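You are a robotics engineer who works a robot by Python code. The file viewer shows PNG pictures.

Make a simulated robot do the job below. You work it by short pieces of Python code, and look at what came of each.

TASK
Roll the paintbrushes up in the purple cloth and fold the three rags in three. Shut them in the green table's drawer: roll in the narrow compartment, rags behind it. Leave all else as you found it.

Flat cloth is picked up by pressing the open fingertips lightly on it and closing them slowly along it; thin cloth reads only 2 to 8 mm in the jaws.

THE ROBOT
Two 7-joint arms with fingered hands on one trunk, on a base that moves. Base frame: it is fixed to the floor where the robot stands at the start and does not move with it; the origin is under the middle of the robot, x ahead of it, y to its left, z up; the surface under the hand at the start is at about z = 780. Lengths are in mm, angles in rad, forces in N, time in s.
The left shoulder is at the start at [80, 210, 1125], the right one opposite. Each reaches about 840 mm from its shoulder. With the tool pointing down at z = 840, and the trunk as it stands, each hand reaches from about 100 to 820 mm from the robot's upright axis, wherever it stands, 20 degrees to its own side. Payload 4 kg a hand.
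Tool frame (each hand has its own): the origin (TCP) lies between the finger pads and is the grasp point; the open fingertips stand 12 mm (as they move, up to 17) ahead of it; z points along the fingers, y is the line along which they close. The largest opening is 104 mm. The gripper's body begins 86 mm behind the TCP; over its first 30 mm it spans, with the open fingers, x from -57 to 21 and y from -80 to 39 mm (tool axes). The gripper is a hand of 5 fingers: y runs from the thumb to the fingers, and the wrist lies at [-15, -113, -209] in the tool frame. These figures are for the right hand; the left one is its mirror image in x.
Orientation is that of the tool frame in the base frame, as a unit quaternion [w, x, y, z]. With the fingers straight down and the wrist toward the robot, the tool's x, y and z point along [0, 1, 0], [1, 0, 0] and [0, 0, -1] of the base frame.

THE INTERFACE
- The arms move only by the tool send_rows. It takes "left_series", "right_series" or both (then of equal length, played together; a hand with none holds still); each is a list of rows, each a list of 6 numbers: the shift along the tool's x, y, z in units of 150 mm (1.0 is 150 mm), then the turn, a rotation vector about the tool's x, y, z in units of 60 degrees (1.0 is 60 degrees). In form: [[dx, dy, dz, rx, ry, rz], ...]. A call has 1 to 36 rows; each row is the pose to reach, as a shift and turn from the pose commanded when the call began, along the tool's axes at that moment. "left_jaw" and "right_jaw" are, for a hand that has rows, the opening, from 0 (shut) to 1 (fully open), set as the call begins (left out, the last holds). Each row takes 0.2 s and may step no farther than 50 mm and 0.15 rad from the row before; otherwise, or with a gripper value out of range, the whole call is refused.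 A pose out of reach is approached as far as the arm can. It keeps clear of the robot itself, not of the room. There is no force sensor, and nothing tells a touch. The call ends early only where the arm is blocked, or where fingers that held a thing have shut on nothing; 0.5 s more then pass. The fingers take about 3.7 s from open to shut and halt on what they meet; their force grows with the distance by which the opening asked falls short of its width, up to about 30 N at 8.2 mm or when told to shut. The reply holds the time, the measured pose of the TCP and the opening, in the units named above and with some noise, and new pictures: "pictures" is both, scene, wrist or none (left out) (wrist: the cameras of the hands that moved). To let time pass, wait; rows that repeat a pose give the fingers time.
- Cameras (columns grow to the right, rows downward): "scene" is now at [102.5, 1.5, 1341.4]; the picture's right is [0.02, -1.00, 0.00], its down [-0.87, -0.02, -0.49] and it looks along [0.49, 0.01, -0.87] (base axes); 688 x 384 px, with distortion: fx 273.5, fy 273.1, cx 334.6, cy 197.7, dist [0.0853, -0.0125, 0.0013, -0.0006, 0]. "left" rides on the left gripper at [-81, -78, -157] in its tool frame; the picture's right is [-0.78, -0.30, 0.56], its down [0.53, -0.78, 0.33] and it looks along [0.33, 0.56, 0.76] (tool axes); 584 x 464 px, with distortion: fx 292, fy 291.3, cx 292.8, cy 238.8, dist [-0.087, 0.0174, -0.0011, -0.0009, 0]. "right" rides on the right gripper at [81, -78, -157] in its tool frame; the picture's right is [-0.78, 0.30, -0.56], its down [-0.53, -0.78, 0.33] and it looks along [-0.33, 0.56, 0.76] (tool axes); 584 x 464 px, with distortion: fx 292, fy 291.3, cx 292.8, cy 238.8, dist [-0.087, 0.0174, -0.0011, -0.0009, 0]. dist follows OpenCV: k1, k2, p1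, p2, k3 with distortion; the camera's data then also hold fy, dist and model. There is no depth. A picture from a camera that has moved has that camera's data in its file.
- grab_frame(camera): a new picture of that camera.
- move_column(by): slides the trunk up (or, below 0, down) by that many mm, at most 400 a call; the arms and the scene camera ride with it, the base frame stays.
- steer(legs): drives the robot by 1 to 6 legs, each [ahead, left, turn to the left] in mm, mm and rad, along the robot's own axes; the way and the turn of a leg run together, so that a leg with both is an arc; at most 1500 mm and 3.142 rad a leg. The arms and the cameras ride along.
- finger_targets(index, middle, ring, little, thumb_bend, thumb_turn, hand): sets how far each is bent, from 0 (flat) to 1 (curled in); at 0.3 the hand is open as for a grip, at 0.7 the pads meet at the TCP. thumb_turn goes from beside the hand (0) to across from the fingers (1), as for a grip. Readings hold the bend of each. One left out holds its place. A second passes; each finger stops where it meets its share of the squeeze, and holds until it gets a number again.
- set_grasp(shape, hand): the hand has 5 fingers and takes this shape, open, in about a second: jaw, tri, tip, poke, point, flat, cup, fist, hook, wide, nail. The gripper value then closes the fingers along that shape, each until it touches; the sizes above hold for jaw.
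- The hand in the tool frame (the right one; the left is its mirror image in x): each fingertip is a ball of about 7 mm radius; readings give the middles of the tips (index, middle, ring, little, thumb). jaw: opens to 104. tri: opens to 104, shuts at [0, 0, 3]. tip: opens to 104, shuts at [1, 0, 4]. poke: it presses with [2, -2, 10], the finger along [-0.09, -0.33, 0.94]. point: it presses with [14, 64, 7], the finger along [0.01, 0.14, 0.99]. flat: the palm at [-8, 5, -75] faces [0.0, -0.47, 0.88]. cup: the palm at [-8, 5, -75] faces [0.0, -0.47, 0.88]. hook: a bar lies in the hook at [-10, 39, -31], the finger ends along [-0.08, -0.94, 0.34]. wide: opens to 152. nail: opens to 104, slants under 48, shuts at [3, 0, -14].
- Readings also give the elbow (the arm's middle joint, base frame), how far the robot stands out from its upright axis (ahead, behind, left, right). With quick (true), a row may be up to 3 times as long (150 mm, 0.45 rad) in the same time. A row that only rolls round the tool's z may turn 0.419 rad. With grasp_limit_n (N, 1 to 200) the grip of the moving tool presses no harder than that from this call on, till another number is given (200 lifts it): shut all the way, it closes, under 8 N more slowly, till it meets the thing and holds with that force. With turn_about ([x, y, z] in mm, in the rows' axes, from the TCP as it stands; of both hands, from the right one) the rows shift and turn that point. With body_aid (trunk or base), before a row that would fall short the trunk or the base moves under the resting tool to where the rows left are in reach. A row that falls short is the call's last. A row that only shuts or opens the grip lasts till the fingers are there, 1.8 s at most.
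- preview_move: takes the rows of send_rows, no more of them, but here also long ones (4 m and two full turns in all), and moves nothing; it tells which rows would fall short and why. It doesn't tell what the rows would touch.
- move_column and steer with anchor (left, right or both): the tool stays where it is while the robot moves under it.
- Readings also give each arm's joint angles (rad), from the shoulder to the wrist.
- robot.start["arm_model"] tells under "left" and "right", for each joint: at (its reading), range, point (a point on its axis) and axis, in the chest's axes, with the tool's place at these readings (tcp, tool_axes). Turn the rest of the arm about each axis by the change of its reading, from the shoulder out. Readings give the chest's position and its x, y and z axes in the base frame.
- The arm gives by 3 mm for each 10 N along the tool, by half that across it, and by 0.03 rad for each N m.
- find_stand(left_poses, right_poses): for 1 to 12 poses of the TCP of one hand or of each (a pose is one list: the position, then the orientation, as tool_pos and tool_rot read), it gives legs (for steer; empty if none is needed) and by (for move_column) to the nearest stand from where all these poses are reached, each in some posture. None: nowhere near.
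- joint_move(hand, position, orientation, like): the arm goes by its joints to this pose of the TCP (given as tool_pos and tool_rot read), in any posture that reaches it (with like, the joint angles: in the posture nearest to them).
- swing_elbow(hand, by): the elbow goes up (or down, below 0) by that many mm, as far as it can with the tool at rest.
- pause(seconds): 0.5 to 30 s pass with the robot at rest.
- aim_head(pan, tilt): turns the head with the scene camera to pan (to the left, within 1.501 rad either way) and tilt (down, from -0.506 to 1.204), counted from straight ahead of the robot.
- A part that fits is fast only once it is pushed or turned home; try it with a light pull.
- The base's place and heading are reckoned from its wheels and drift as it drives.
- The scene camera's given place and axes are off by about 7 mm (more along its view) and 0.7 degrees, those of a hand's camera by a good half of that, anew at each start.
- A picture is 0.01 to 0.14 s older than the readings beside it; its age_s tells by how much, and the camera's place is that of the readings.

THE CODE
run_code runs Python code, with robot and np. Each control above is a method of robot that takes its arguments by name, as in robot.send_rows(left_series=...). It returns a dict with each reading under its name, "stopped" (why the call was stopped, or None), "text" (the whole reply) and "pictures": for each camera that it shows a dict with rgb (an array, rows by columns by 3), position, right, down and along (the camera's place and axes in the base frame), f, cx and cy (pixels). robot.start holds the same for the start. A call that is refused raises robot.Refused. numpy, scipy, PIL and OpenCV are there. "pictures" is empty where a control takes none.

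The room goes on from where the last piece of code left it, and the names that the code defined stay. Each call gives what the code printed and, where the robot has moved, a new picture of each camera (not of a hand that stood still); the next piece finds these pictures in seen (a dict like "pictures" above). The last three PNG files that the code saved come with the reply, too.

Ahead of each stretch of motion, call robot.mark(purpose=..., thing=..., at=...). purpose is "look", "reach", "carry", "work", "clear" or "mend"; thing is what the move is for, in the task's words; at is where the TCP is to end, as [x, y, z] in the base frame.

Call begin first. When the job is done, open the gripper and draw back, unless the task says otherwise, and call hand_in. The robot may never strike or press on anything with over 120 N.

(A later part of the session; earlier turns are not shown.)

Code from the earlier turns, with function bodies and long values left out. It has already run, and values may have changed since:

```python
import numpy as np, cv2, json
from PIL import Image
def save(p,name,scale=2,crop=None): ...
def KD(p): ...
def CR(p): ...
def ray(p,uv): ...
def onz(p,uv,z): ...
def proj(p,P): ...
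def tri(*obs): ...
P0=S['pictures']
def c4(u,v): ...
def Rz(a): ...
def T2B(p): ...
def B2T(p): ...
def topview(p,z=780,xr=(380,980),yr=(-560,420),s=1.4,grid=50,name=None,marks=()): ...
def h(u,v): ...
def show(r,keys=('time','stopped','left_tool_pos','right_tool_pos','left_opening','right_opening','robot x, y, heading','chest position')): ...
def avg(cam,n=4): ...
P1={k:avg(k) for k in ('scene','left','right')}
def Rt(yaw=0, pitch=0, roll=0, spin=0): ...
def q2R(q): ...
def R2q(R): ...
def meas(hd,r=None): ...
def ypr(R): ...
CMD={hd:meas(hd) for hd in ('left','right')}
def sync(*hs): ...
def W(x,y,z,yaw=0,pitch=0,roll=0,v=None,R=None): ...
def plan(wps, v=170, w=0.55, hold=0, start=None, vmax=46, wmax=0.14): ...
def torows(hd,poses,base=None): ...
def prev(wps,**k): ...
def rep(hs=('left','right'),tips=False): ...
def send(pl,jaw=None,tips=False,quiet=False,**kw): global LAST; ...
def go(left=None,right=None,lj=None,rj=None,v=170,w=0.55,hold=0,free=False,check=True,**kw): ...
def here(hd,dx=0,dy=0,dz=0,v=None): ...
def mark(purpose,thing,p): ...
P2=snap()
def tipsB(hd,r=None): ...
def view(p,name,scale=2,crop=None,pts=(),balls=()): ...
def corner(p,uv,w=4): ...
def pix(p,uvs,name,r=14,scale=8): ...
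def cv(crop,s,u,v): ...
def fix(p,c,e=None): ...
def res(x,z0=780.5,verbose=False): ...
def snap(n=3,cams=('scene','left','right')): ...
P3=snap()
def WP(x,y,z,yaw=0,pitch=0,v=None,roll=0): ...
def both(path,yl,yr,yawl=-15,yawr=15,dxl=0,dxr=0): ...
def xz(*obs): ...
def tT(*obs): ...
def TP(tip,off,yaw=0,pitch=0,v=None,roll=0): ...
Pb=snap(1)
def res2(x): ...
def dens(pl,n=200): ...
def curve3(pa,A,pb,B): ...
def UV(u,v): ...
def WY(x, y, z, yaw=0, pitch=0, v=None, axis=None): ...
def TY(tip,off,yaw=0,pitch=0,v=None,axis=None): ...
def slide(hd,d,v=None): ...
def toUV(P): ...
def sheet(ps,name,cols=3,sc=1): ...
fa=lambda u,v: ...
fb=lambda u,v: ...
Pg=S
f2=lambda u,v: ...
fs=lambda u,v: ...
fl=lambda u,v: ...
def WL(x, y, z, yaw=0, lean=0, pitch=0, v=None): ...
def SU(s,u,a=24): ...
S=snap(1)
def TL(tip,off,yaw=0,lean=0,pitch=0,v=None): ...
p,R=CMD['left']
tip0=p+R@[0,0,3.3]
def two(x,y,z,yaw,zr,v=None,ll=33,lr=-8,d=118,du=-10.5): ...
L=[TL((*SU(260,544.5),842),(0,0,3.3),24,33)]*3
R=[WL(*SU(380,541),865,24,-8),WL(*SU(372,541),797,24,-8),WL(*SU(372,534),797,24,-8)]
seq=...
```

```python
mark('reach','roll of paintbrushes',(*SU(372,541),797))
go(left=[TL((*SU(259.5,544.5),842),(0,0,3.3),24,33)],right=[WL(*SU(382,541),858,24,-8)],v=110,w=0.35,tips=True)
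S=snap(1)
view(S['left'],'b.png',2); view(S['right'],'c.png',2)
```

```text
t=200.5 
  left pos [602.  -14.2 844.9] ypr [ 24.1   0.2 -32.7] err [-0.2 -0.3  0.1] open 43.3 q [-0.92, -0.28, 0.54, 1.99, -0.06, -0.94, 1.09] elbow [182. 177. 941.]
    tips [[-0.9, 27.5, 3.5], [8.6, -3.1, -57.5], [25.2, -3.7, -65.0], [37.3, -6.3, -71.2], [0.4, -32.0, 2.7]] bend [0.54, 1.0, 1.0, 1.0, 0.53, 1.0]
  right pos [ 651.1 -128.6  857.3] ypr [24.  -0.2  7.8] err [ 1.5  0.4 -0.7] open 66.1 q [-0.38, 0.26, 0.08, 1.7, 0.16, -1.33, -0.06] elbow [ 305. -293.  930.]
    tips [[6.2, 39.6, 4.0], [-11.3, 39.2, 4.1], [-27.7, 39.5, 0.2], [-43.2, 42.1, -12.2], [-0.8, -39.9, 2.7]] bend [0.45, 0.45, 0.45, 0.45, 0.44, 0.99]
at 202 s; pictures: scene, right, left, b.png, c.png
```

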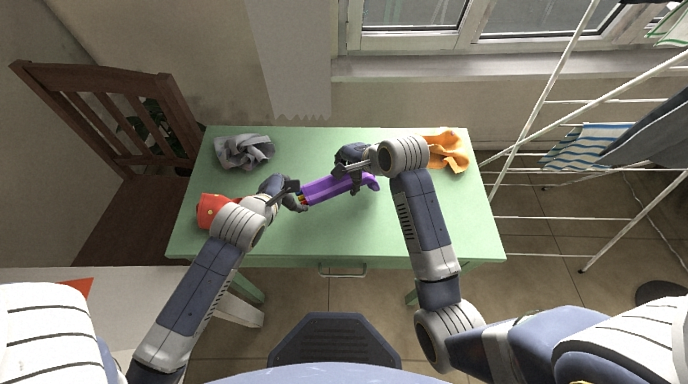

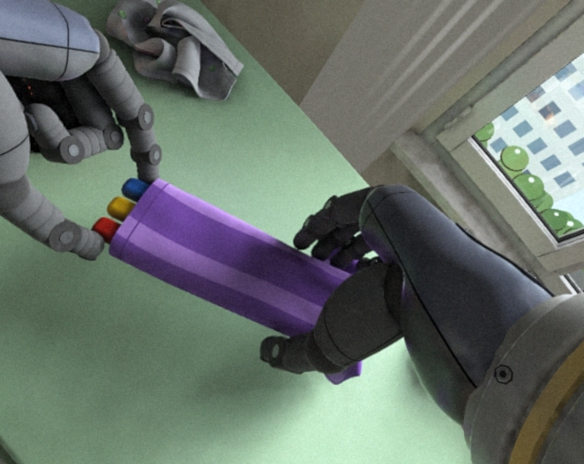

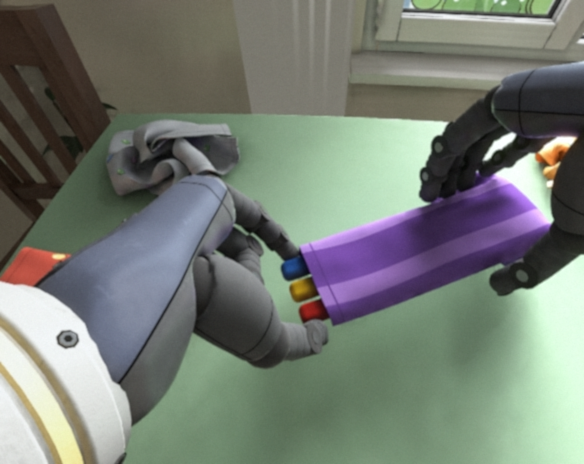

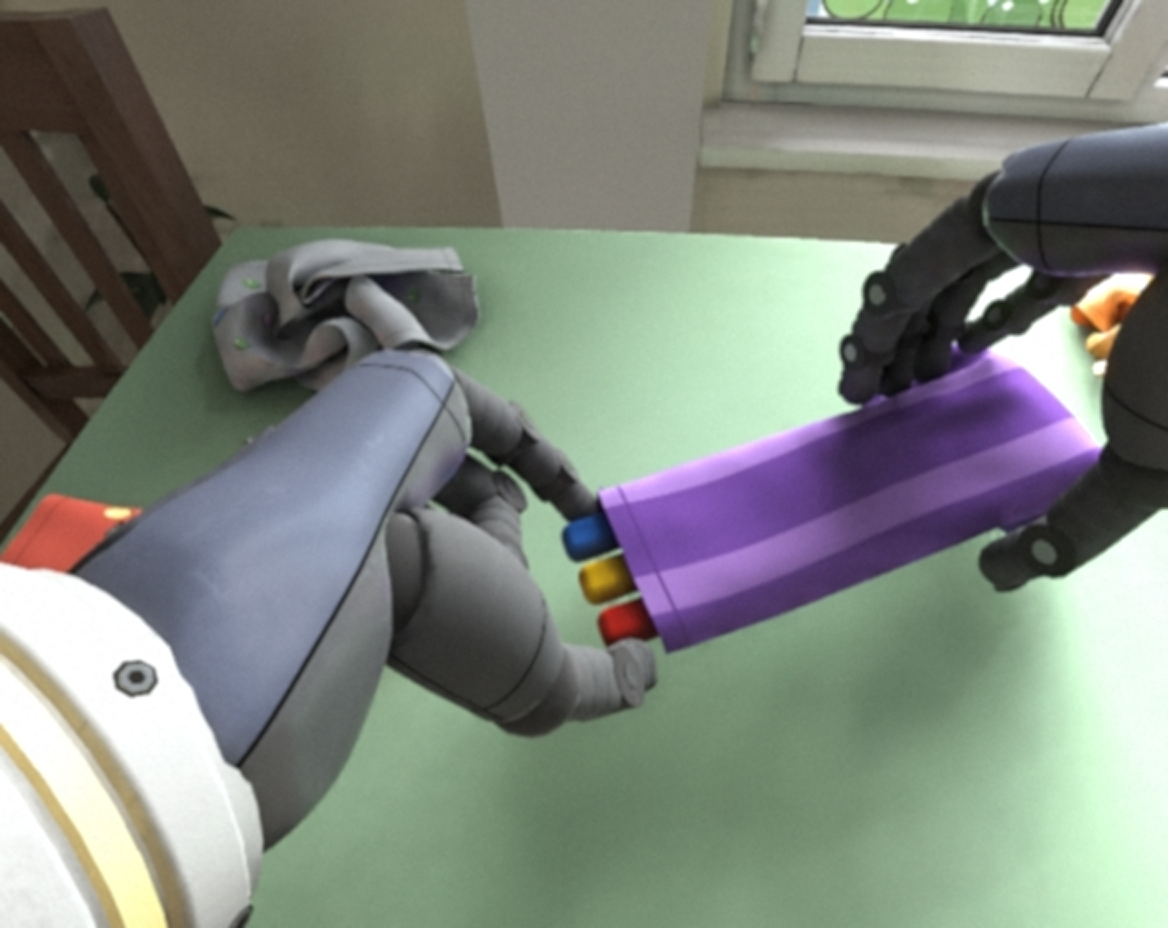

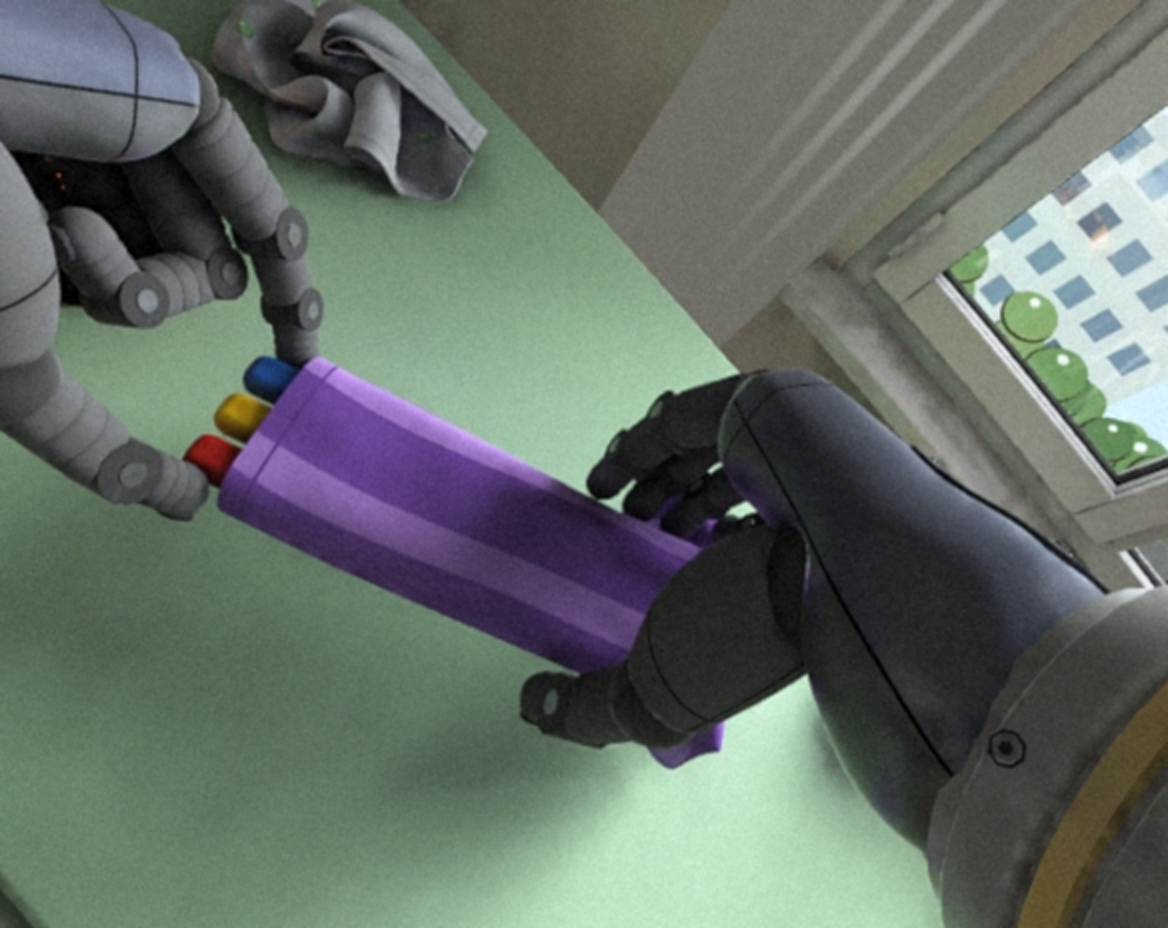

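```python
Pj=S; Pj2={k:fix(seen[k],k) for k in seen} if False else None
A=S['left']['rgb'].astype(int); B=seen['left']['rgb'].astype(int)
Image.fromarray(cv2.resize(np.clip(128+(B-A)*2,0,255).astype(np.uint8),None,fx=2,fy=2)).save('a.png')
# stripe edges in both views
A=[f2(665,600),f2(800,553),f2(900,513),f2(1000,470)]
print(curve3(S['left'],[f2(700,556),f2(780,530),f2(860,503),f2(940,470)],S['right'],[f2(283,452),f2(400,503),f2(500,548),f2(640,615)]))
print('hem/stripe',tT((S['left'],f2(659,573)),(S['right'],f2(280,451))))
print('blue',tT((S['left'],f2(575,538)),(S['right'],f2(255,370))),'red',tT((S['left'],f2(610,622)),(S['right'],f2(197,448))))
view(S['scene'],'b.png',8,crop=(270,130,420,230))
```

```text
[[array([602.7, -45.4, 861.5])], [array([593.6, -60.6, 896.2])], [array([588.8, -71.7, 917.9])], [array([598.5, -90.2, 918.3])]]
hem/stripe (array([602.2, -33.8, 848.7]), [0.3, 0.3])
blue (array([612.8,  -5.2, 847.5]), [0.1, 0.1]) red (array([584.6, -19.8, 847. ]), [0.1, 0.1])
at 202 s; pictures: a.png, b.png
```

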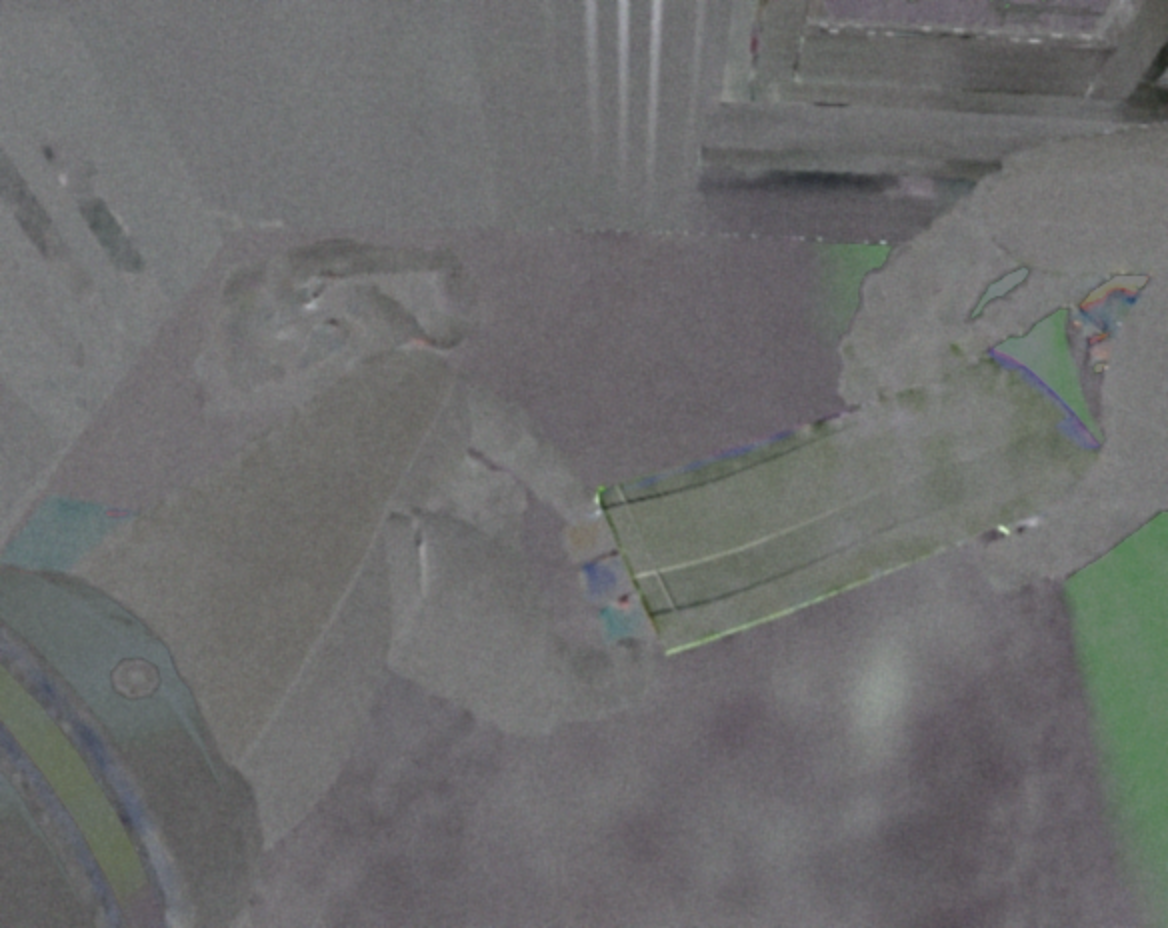

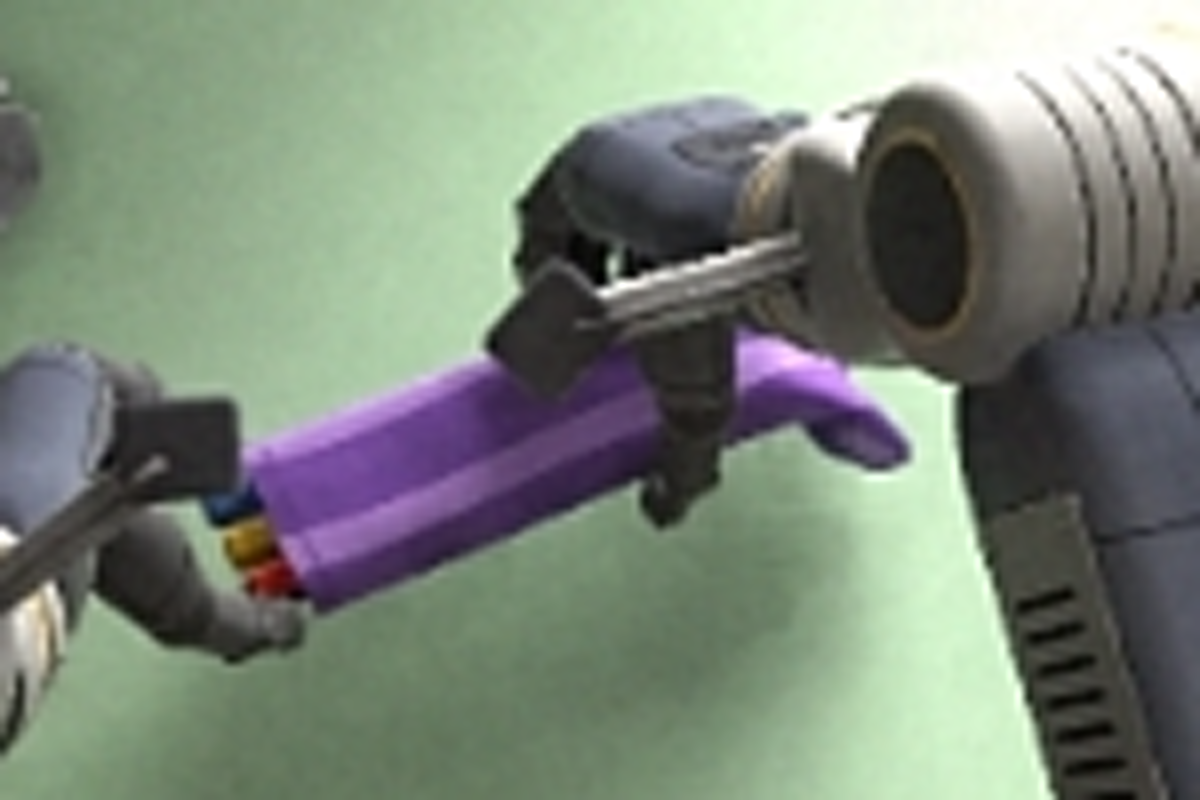

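```python
fs=lambda u,v:(270+(u+.5)/8-.5,130+(v+.5)/8-.5)
# far edge of stripe 3 and its near edge, scene vs left
print(curve3(S['left'],[f2(700,556),f2(780,530),f2(860,503),f2(940,470)],S['scene'],[fs(285,538),fs(400,505),fs(520,450),fs(655,395),fs(760,350)]))
print(curve3(S['right'],[f2(320,468),f2(400,503),f2(500,548),f2(600,595)],S['scene'],[fs(285,538),fs(400,505),fs(520,450),fs(655,395),fs(760,350)]))
print('droop tip',tT((S['right'],f2(672,765)),(S['scene'],fs(870,468))),tT((S['right'],f2(722,750)),(S['scene'],fs(908,455))))
print('near edge',curve3(S['left'],[f2(680,646),f2(800,607),f2(900,568),f2(990,533)],S['scene'],[fs(320,610),fs(480,548),fs(640,478),fs(800,425)]))
```

```text
[[array([610.2, -47.1, 846.7])], [array([623.2, -74.3, 845.5])], [array([627.7, -97.3, 859. ])], [array([ 646.8, -129.6,  854.6])]]
[[array([610.4, -43. , 843.8])], [array([635. , -61.3, 814.6])], [array([649.2, -99.2, 826. ])], [array([ 666.1, -138.4,  830.6])]]
droop tip (array([ 656. , -216.7,  803.8]), [1.8, 1.8]) (array([ 674.8, -233.4,  796. ]), [5.7, 5.7])
near edge [[array([579.3, -41.5, 846.4])], [array([592.9, -77. , 851.7])], [array([ 607.5, -108.8,  854.3])], [array([ 619.8, -137.8,  859.2])]]
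at 202 s; pictures: none, as the robot has not moved
```

```python
OFF=(0,0,3.3)
mark('carry','roll of paintbrushes',(612,-255,794))
Ra=[W(680,-190,925,24),W(700,-330,965,28),W(700,-430,965,32)]
La=[TL((598,-22,852),OFF,23,33),TL((570,-130,868),OFF,13,33),TL((532,-295,852),OFF,0,32)]
Lb=[TL((555,-283,828),OFF,0,31),TL((595,-262,801),OFF,0,28),TL((610,-255,791),OFF,0,26)]
print(prev({'left':La+Lb,'right':Ra+[Ra[-1]]*3},v=120)['text'])
go(left=La,right=Ra,v=125,w=0.35,tips=True)
S=snap(1,('scene','left'))
view(S['left'],'b.png',2); view(S['scene'],'c.png',6,crop=(330,110,530,270))
```

```text
every row is in reach
left fingertips at the last pose, as now bent (base frame): [[685.0, -59.0, 791.0], [645.0, -33.0, 843.0], [639.0, -17.0, 842.0], [633.0, -5.0, 842.0], [627.0, -74.0, 792.0]]
right fingertips at the last pose, as now bent (base frame): [[816.0, -172.0, 962.0], [829.0, -183.0, 962.0], [842.0, -195.0, 966.0], [855.0, -203.0, 978.0], [768.0, -236.0, 962.0]]
t=207.8 
  left pos [ 533.  -293.9  856.3] ypr [  0.2   0.2 -32. ] err [ 1.  -0.6  1.5] open 43.3 q [-1.23, 0.2, 0.24, 1.65, -0.35, -1.07, 1.21] elbow [258.  65. 927.]
    tips [[-0.9, 27.5, 3.5], [8.6, -3.1, -57.5], [25.2, -3.7, -65.0], [37.3, -6.3, -71.2], [0.4, -32.0, 2.7]] bend [0.54, 1.0, 1.0, 1.0, 0.53, 1.0]
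  right pos [ 700.2 -430.   965.5] ypr [31.9 -0.2 -0.4] err [ 0.2 -0.   0.5] open 66.1 q [0.27, 0.7, 0.3, 1.53, 0.38, -1.86, -0.92] elbow [ 426. -358.  984.]
    tips [[6.2, 39.6, 4.0], [-11.3, 39.2, 4.1], [-27.7, 39.5, 0.2], [-43.2, 42.1, -12.2], [-0.8, -39.9, 2.7]] bend [0.45, 0.45, 0.45, 0.45, 0.44, 0.99]
at 209 s; pictures: scene, right, left, b.png, c.png
```

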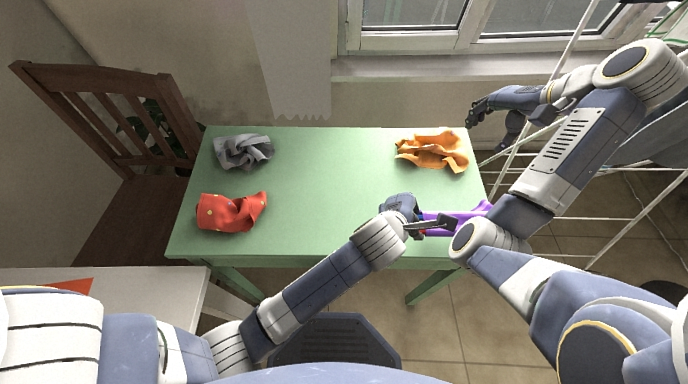

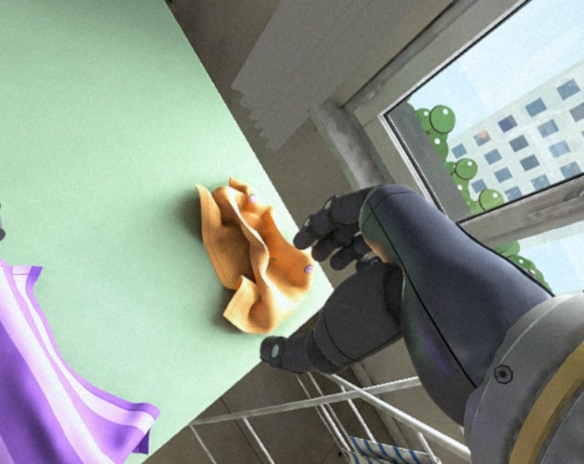

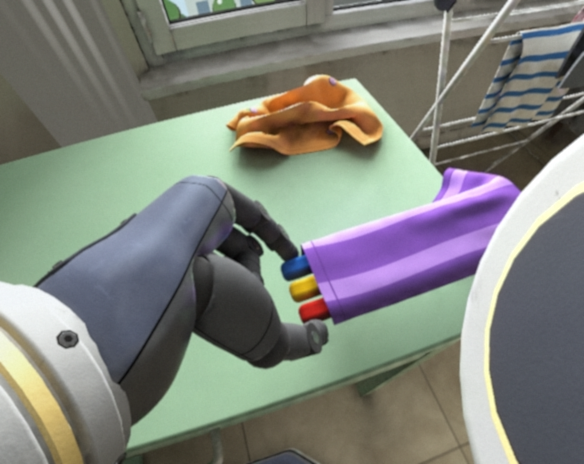

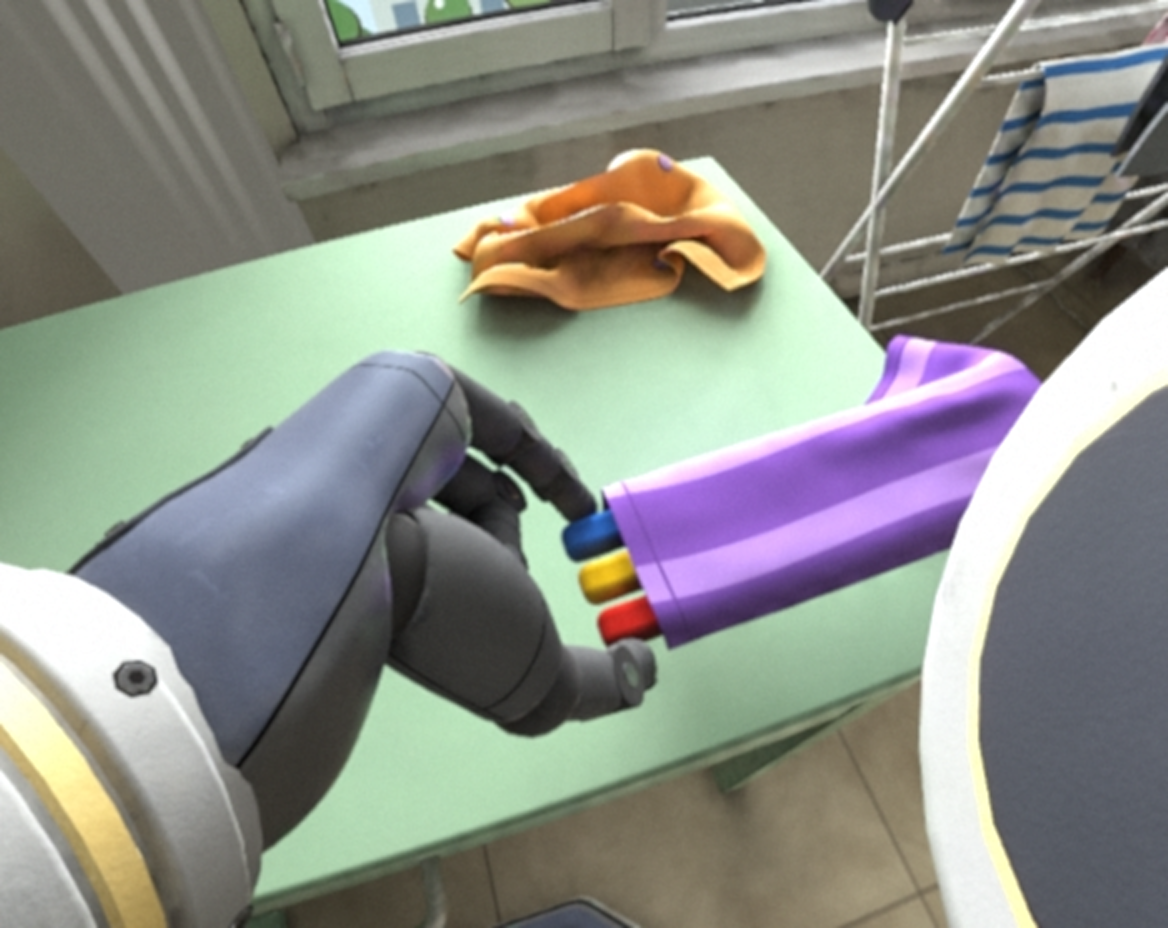

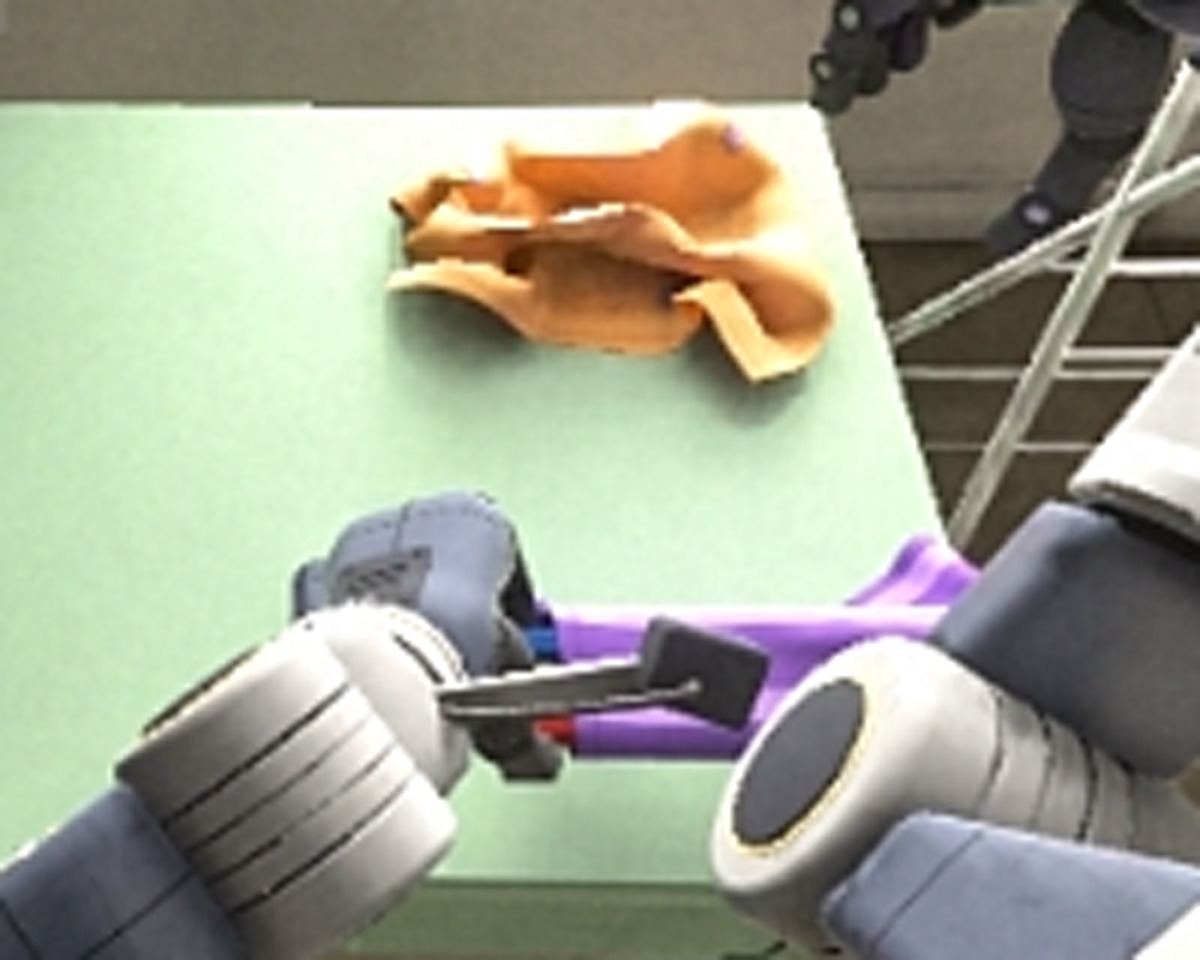

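```python
Pk=S; Pk['right']=fix(seen['right'],'right')
fs=lambda u,v:(330+(u+.5)/6-.5,110+(v+.5)/6-.5)
f4=view(Pk['right'],'a.png',4,crop=(0,220,260,464))
print('flare',tT((S['left'],f2(897,338)),(S['scene'],fs(918,540))),tT((S['left'],f2(897,338)),(Pk['right'],(153,404))))
print('edge',curve3(S['left'],[f2(885,368),f2(868,402)],Pk['right'],[(153,404),(125,398),(95,387),(70,368),(50,335),(35,297),(42,267)]))
print(proj(Pk['right'],T2B((560,-310,800))),proj(Pk['right'],T2B((560,-310,850))),proj(Pk['right'],T2B((580,-310,800))))
```

```text
flare (array([ 603.3, -458.6,  846.8]), [0.2, 0.2]) (array([ 605.6, -460. ,  844.6]), [1.2, 1.2])
edge [[], [array([ 605.1, -463.2,  799. ])]]
[  7.1 282.5] [ -8.1 268.4] [ 33.7 272.3]
at 209 s; pictures: a.png
```

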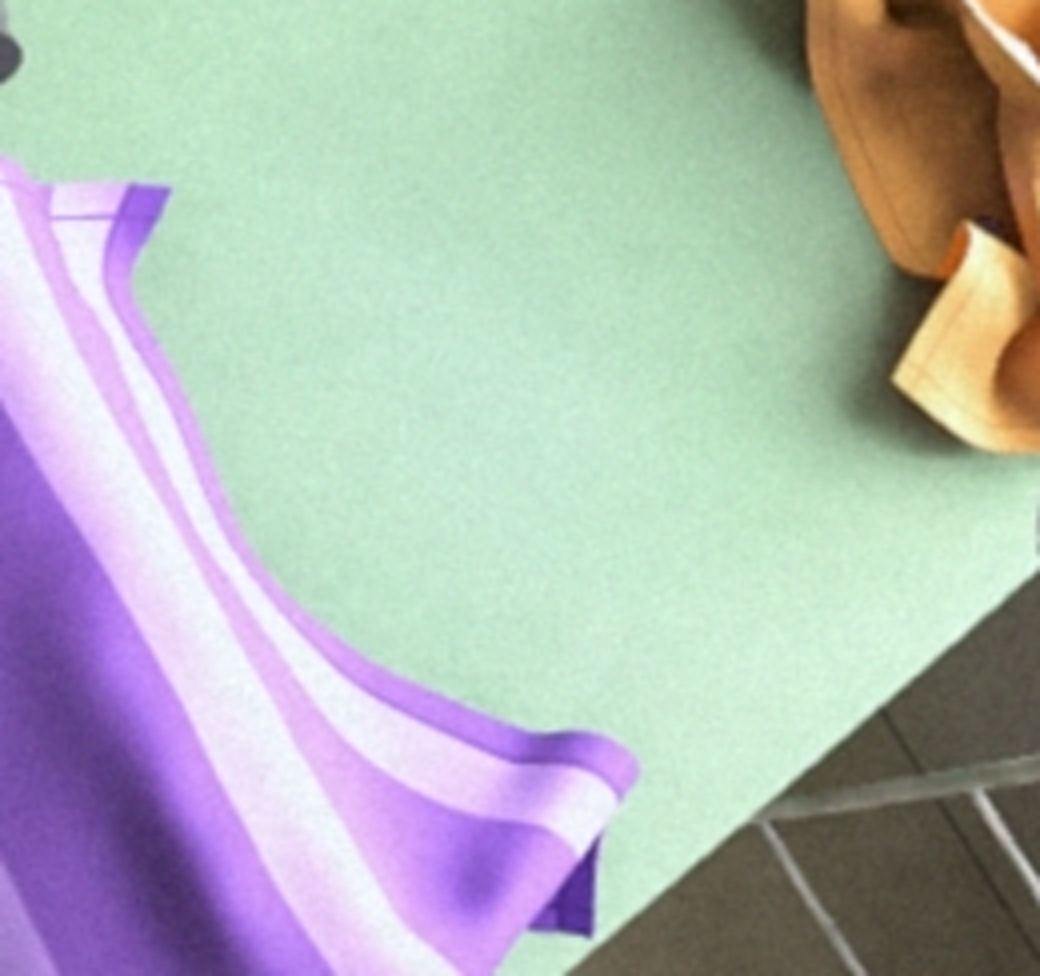

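```python
go(left=[TL((543,-288,832),OFF,0,31),TL((585,-266,808),OFF,0,28)],v=70,w=0.3,tips=True)
S=snap(1)
view(S['left'],'b.png',2); view(S['right'],'a.png',4,crop=(0,200,260,464))
```

```text
t=212.5 
  left pos [ 586.3 -265.2  811.3] ypr [  0.    0.3 -27.8] err [ 1.3 -0.7  0.4] open 43.3 q [-1.1, 0.22, 0.29, 1.5, -0.28, -0.96, 1.03] elbow [267.  59. 928.]
    tips [[-0.9, 27.5, 3.5], [8.6, -3.1, -57.5], [25.2, -3.7, -65.0], [37.3, -6.3, -71.2], [0.4, -32.0, 2.7]] bend [0.54, 1.0, 1.0, 1.0, 0.53, 1.0]
at 214 s; pictures: scene, left, b.png, a.png
```

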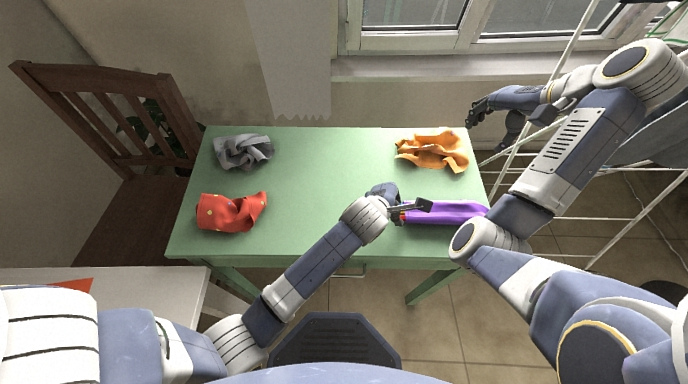

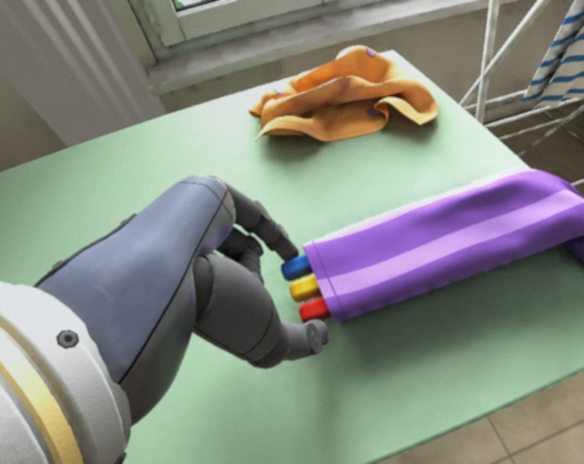

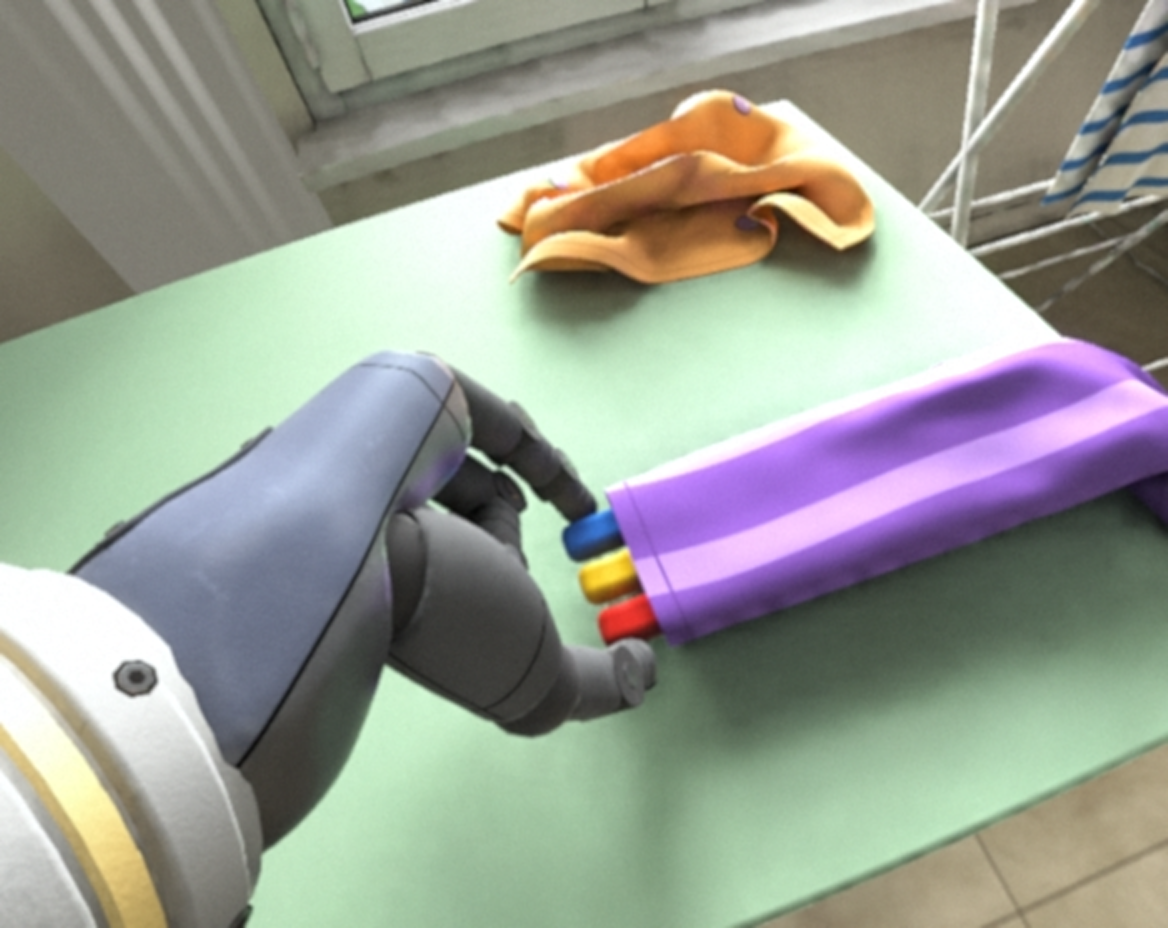

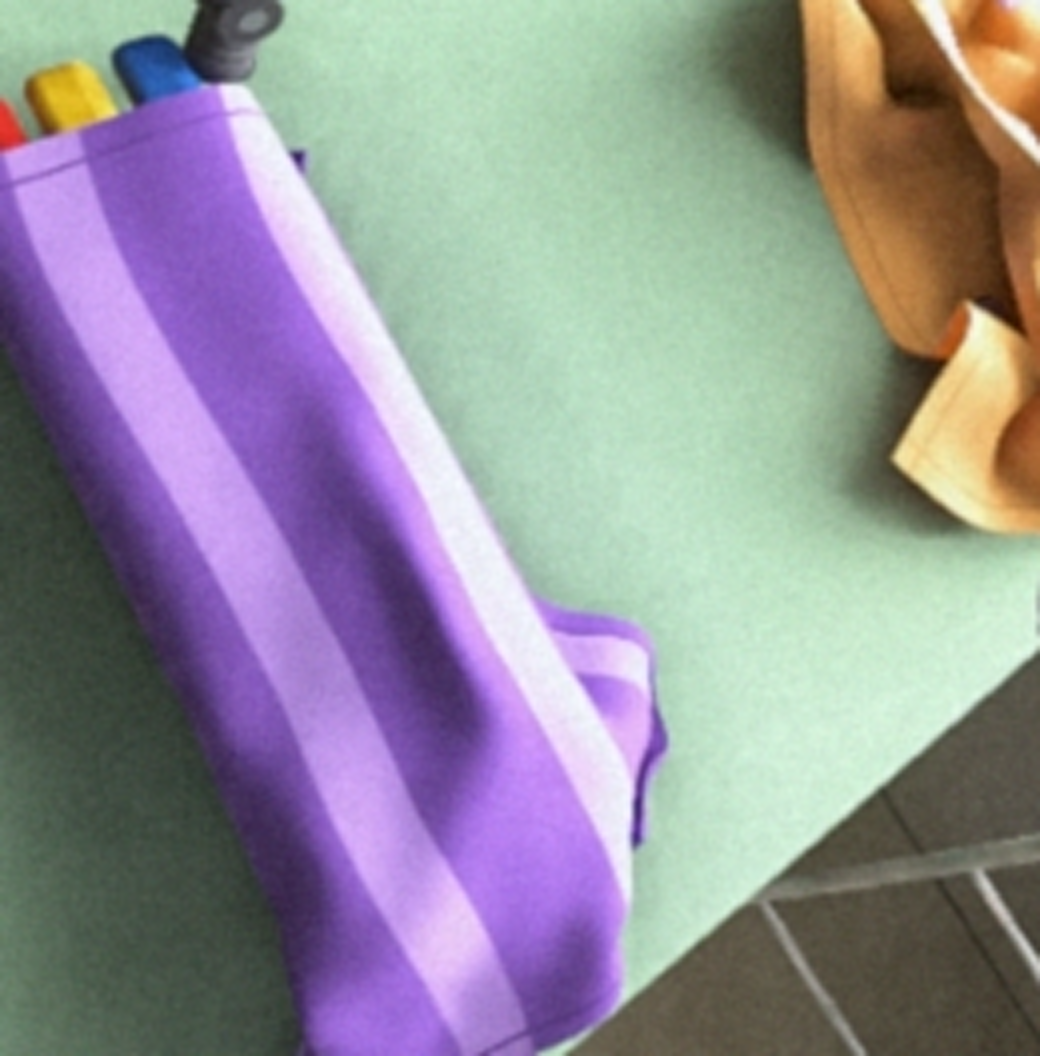

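```python
go(left=[TL((616,-257,800),OFF,0,26),TL((628,-254,791),OFF,0,24)],v=50,w=0.3,tips=True)
S=snap(1)
view(S['left'],'b.png',2); view(S['right'],'a.png',4,crop=(0,180,260,464))
```

```text
t=217.6 
  left pos [ 628.2 -253.5  794.7] ypr [ -0.1   0.4 -23.9] err [ 0.2 -0.8  0.7] open 43.3 q [-1.0, 0.32, 0.31, 1.36, -0.27, -0.93, 0.89] elbow [286.  36. 934.]
    tips [[-0.9, 27.5, 3.5], [8.6, -3.1, -57.5], [25.2, -3.7, -65.0], [37.3, -6.3, -71.2], [0.4, -32.0, 2.7]] bend [0.54, 1.0, 1.0, 1.0, 0.53, 1.0]
at 219 s; pictures: scene, left, b.png, a.png
```

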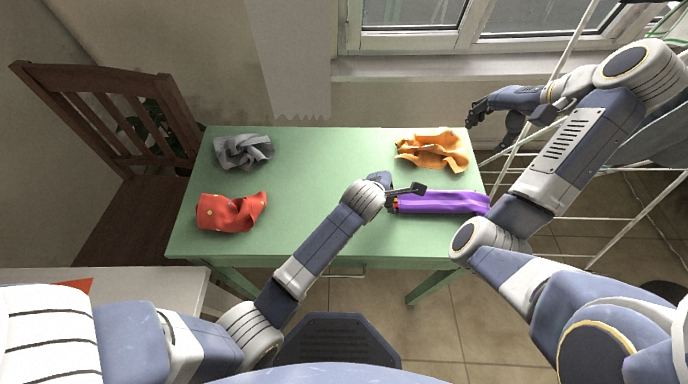

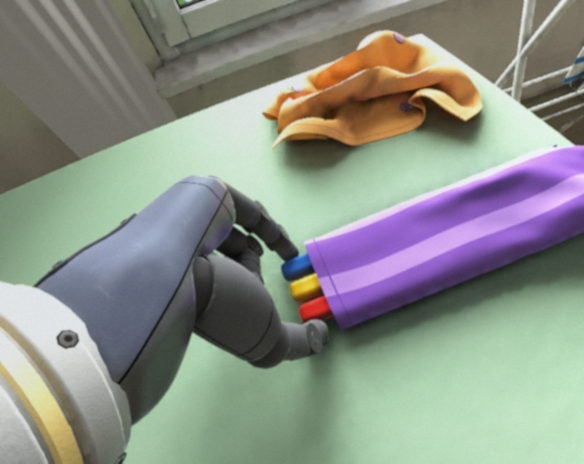

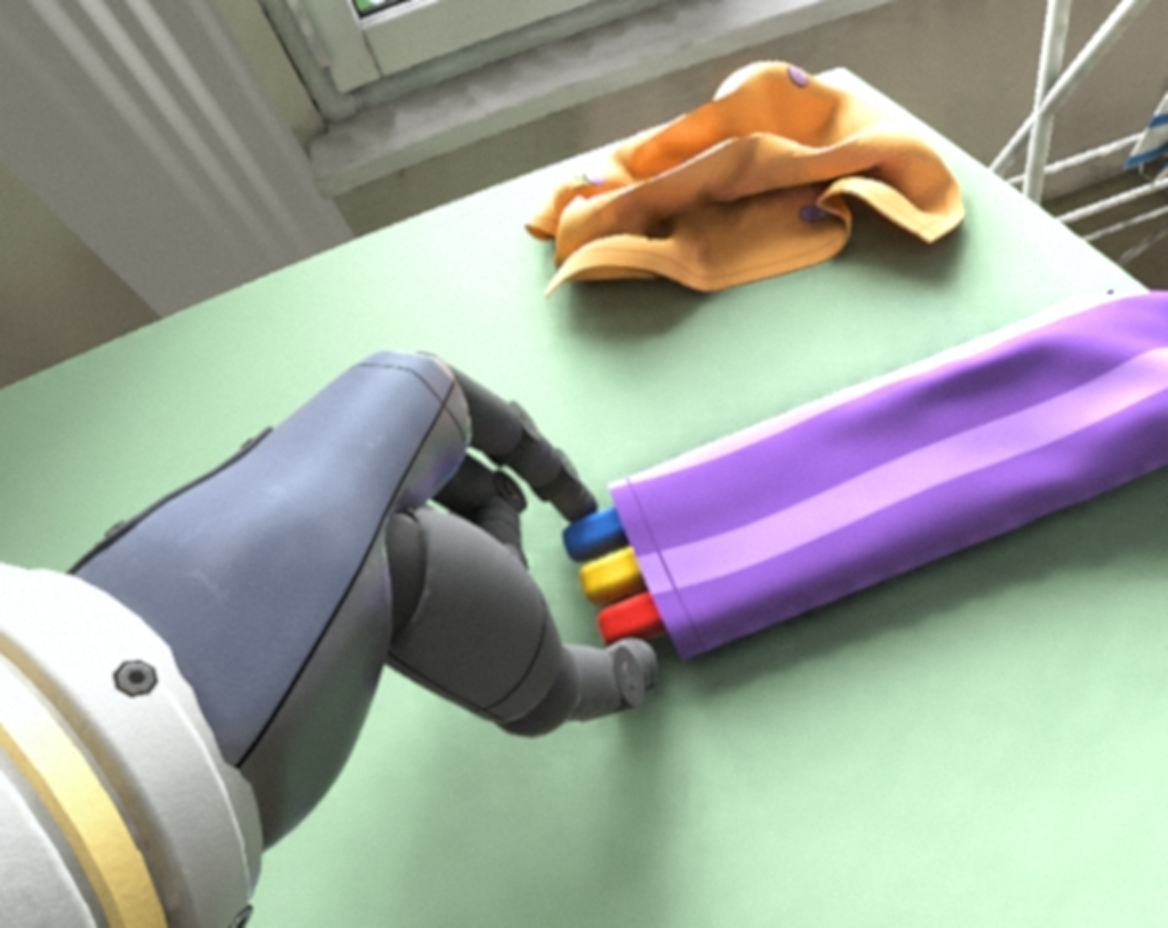

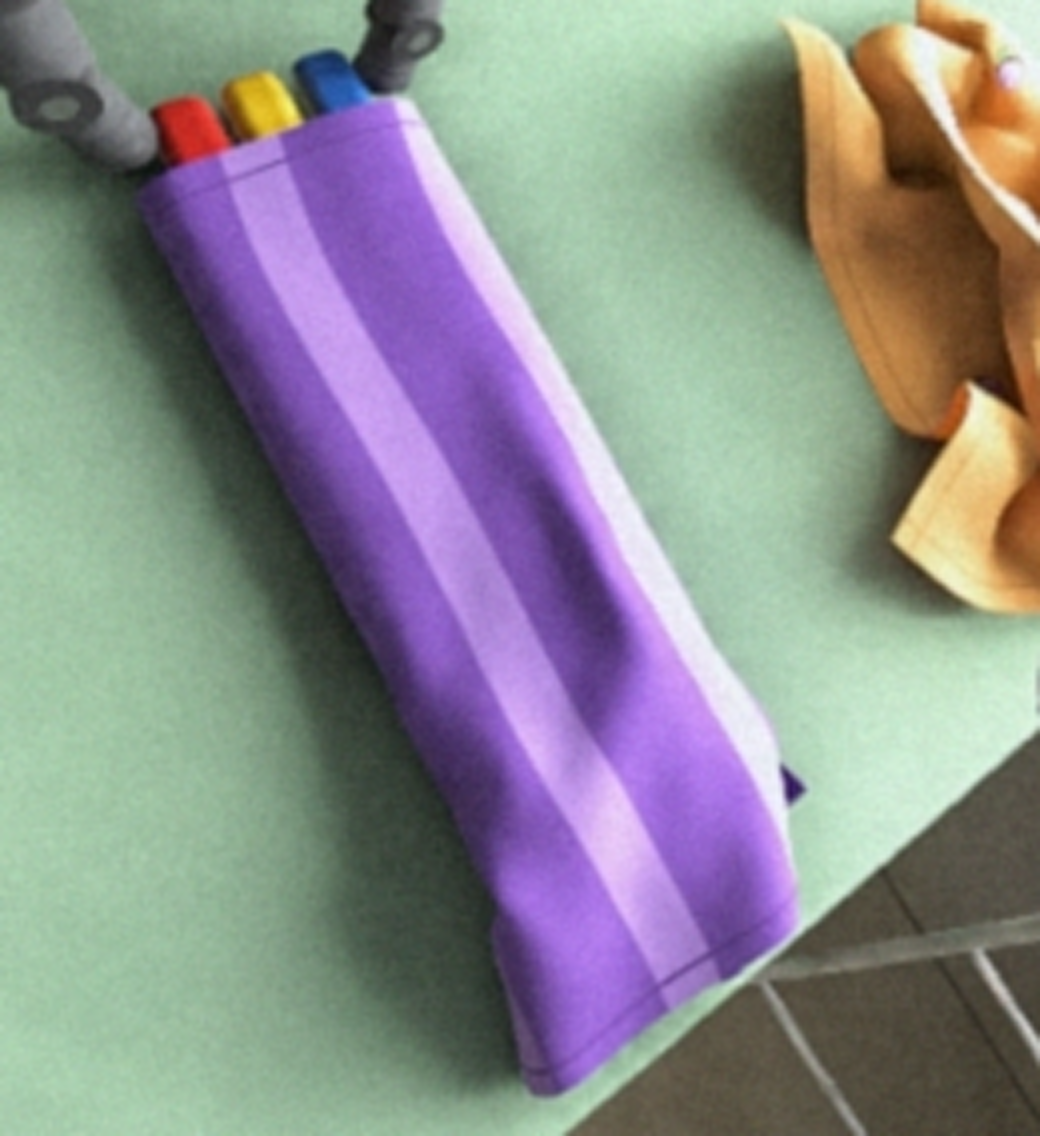

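```python
def crop_at(p,c,r=120,size=560):
    uv=proj(p,T2B(c)); d=np.linalg.norm(T2B(c)-p['position']); h=int(r*p['f']/d*1.15)
    x0,y0=int(uv[0])-h,int(uv[1])-h
    M=np.array([[size/(2*h),0,-(x0)*size/(2*h)],[0,size/(2*h),-(y0)*size/(2*h)]])
    return cv2.warpAffine(np.ascontiguousarray(p['rgb']),M,(size,size),flags=cv2.INTER_CUBIC),M
def multi(ps,c,name,r=120,size=560,cols=3,gamma=1):
    o=[crop_at(p,c,r,size) for p in ps]; ims=[(255*(a/255.)**gamma).astype(np.uint8) for a,_ in o]
    while len(ims)%cols: ims.append(np.zeros_like(ims[0]))
    Image.fromarray(np.vstack([np.hstack(ims[i:i+cols]) for i in range(0,len(ims),cols)])).save(name)
    def f(u,v):
        i=int(v//size)*cols+int(u//size); M=o[i][1]
        return ps[i],((u%size-M[0,2])/M[0,0],(v%size-M[1,2])/M[1,1])
    return f
Pl=S
fr=multi([P0['scene'],P1['scene'],P0['left'],P1['left'],P2['left'],P3['left'],Pb['right'],Pb['left'],Pg['left']],(595,170,795),'a.png',r=115,gamma=0.8)
```

```text
at 219 s; pictures: a.png
```

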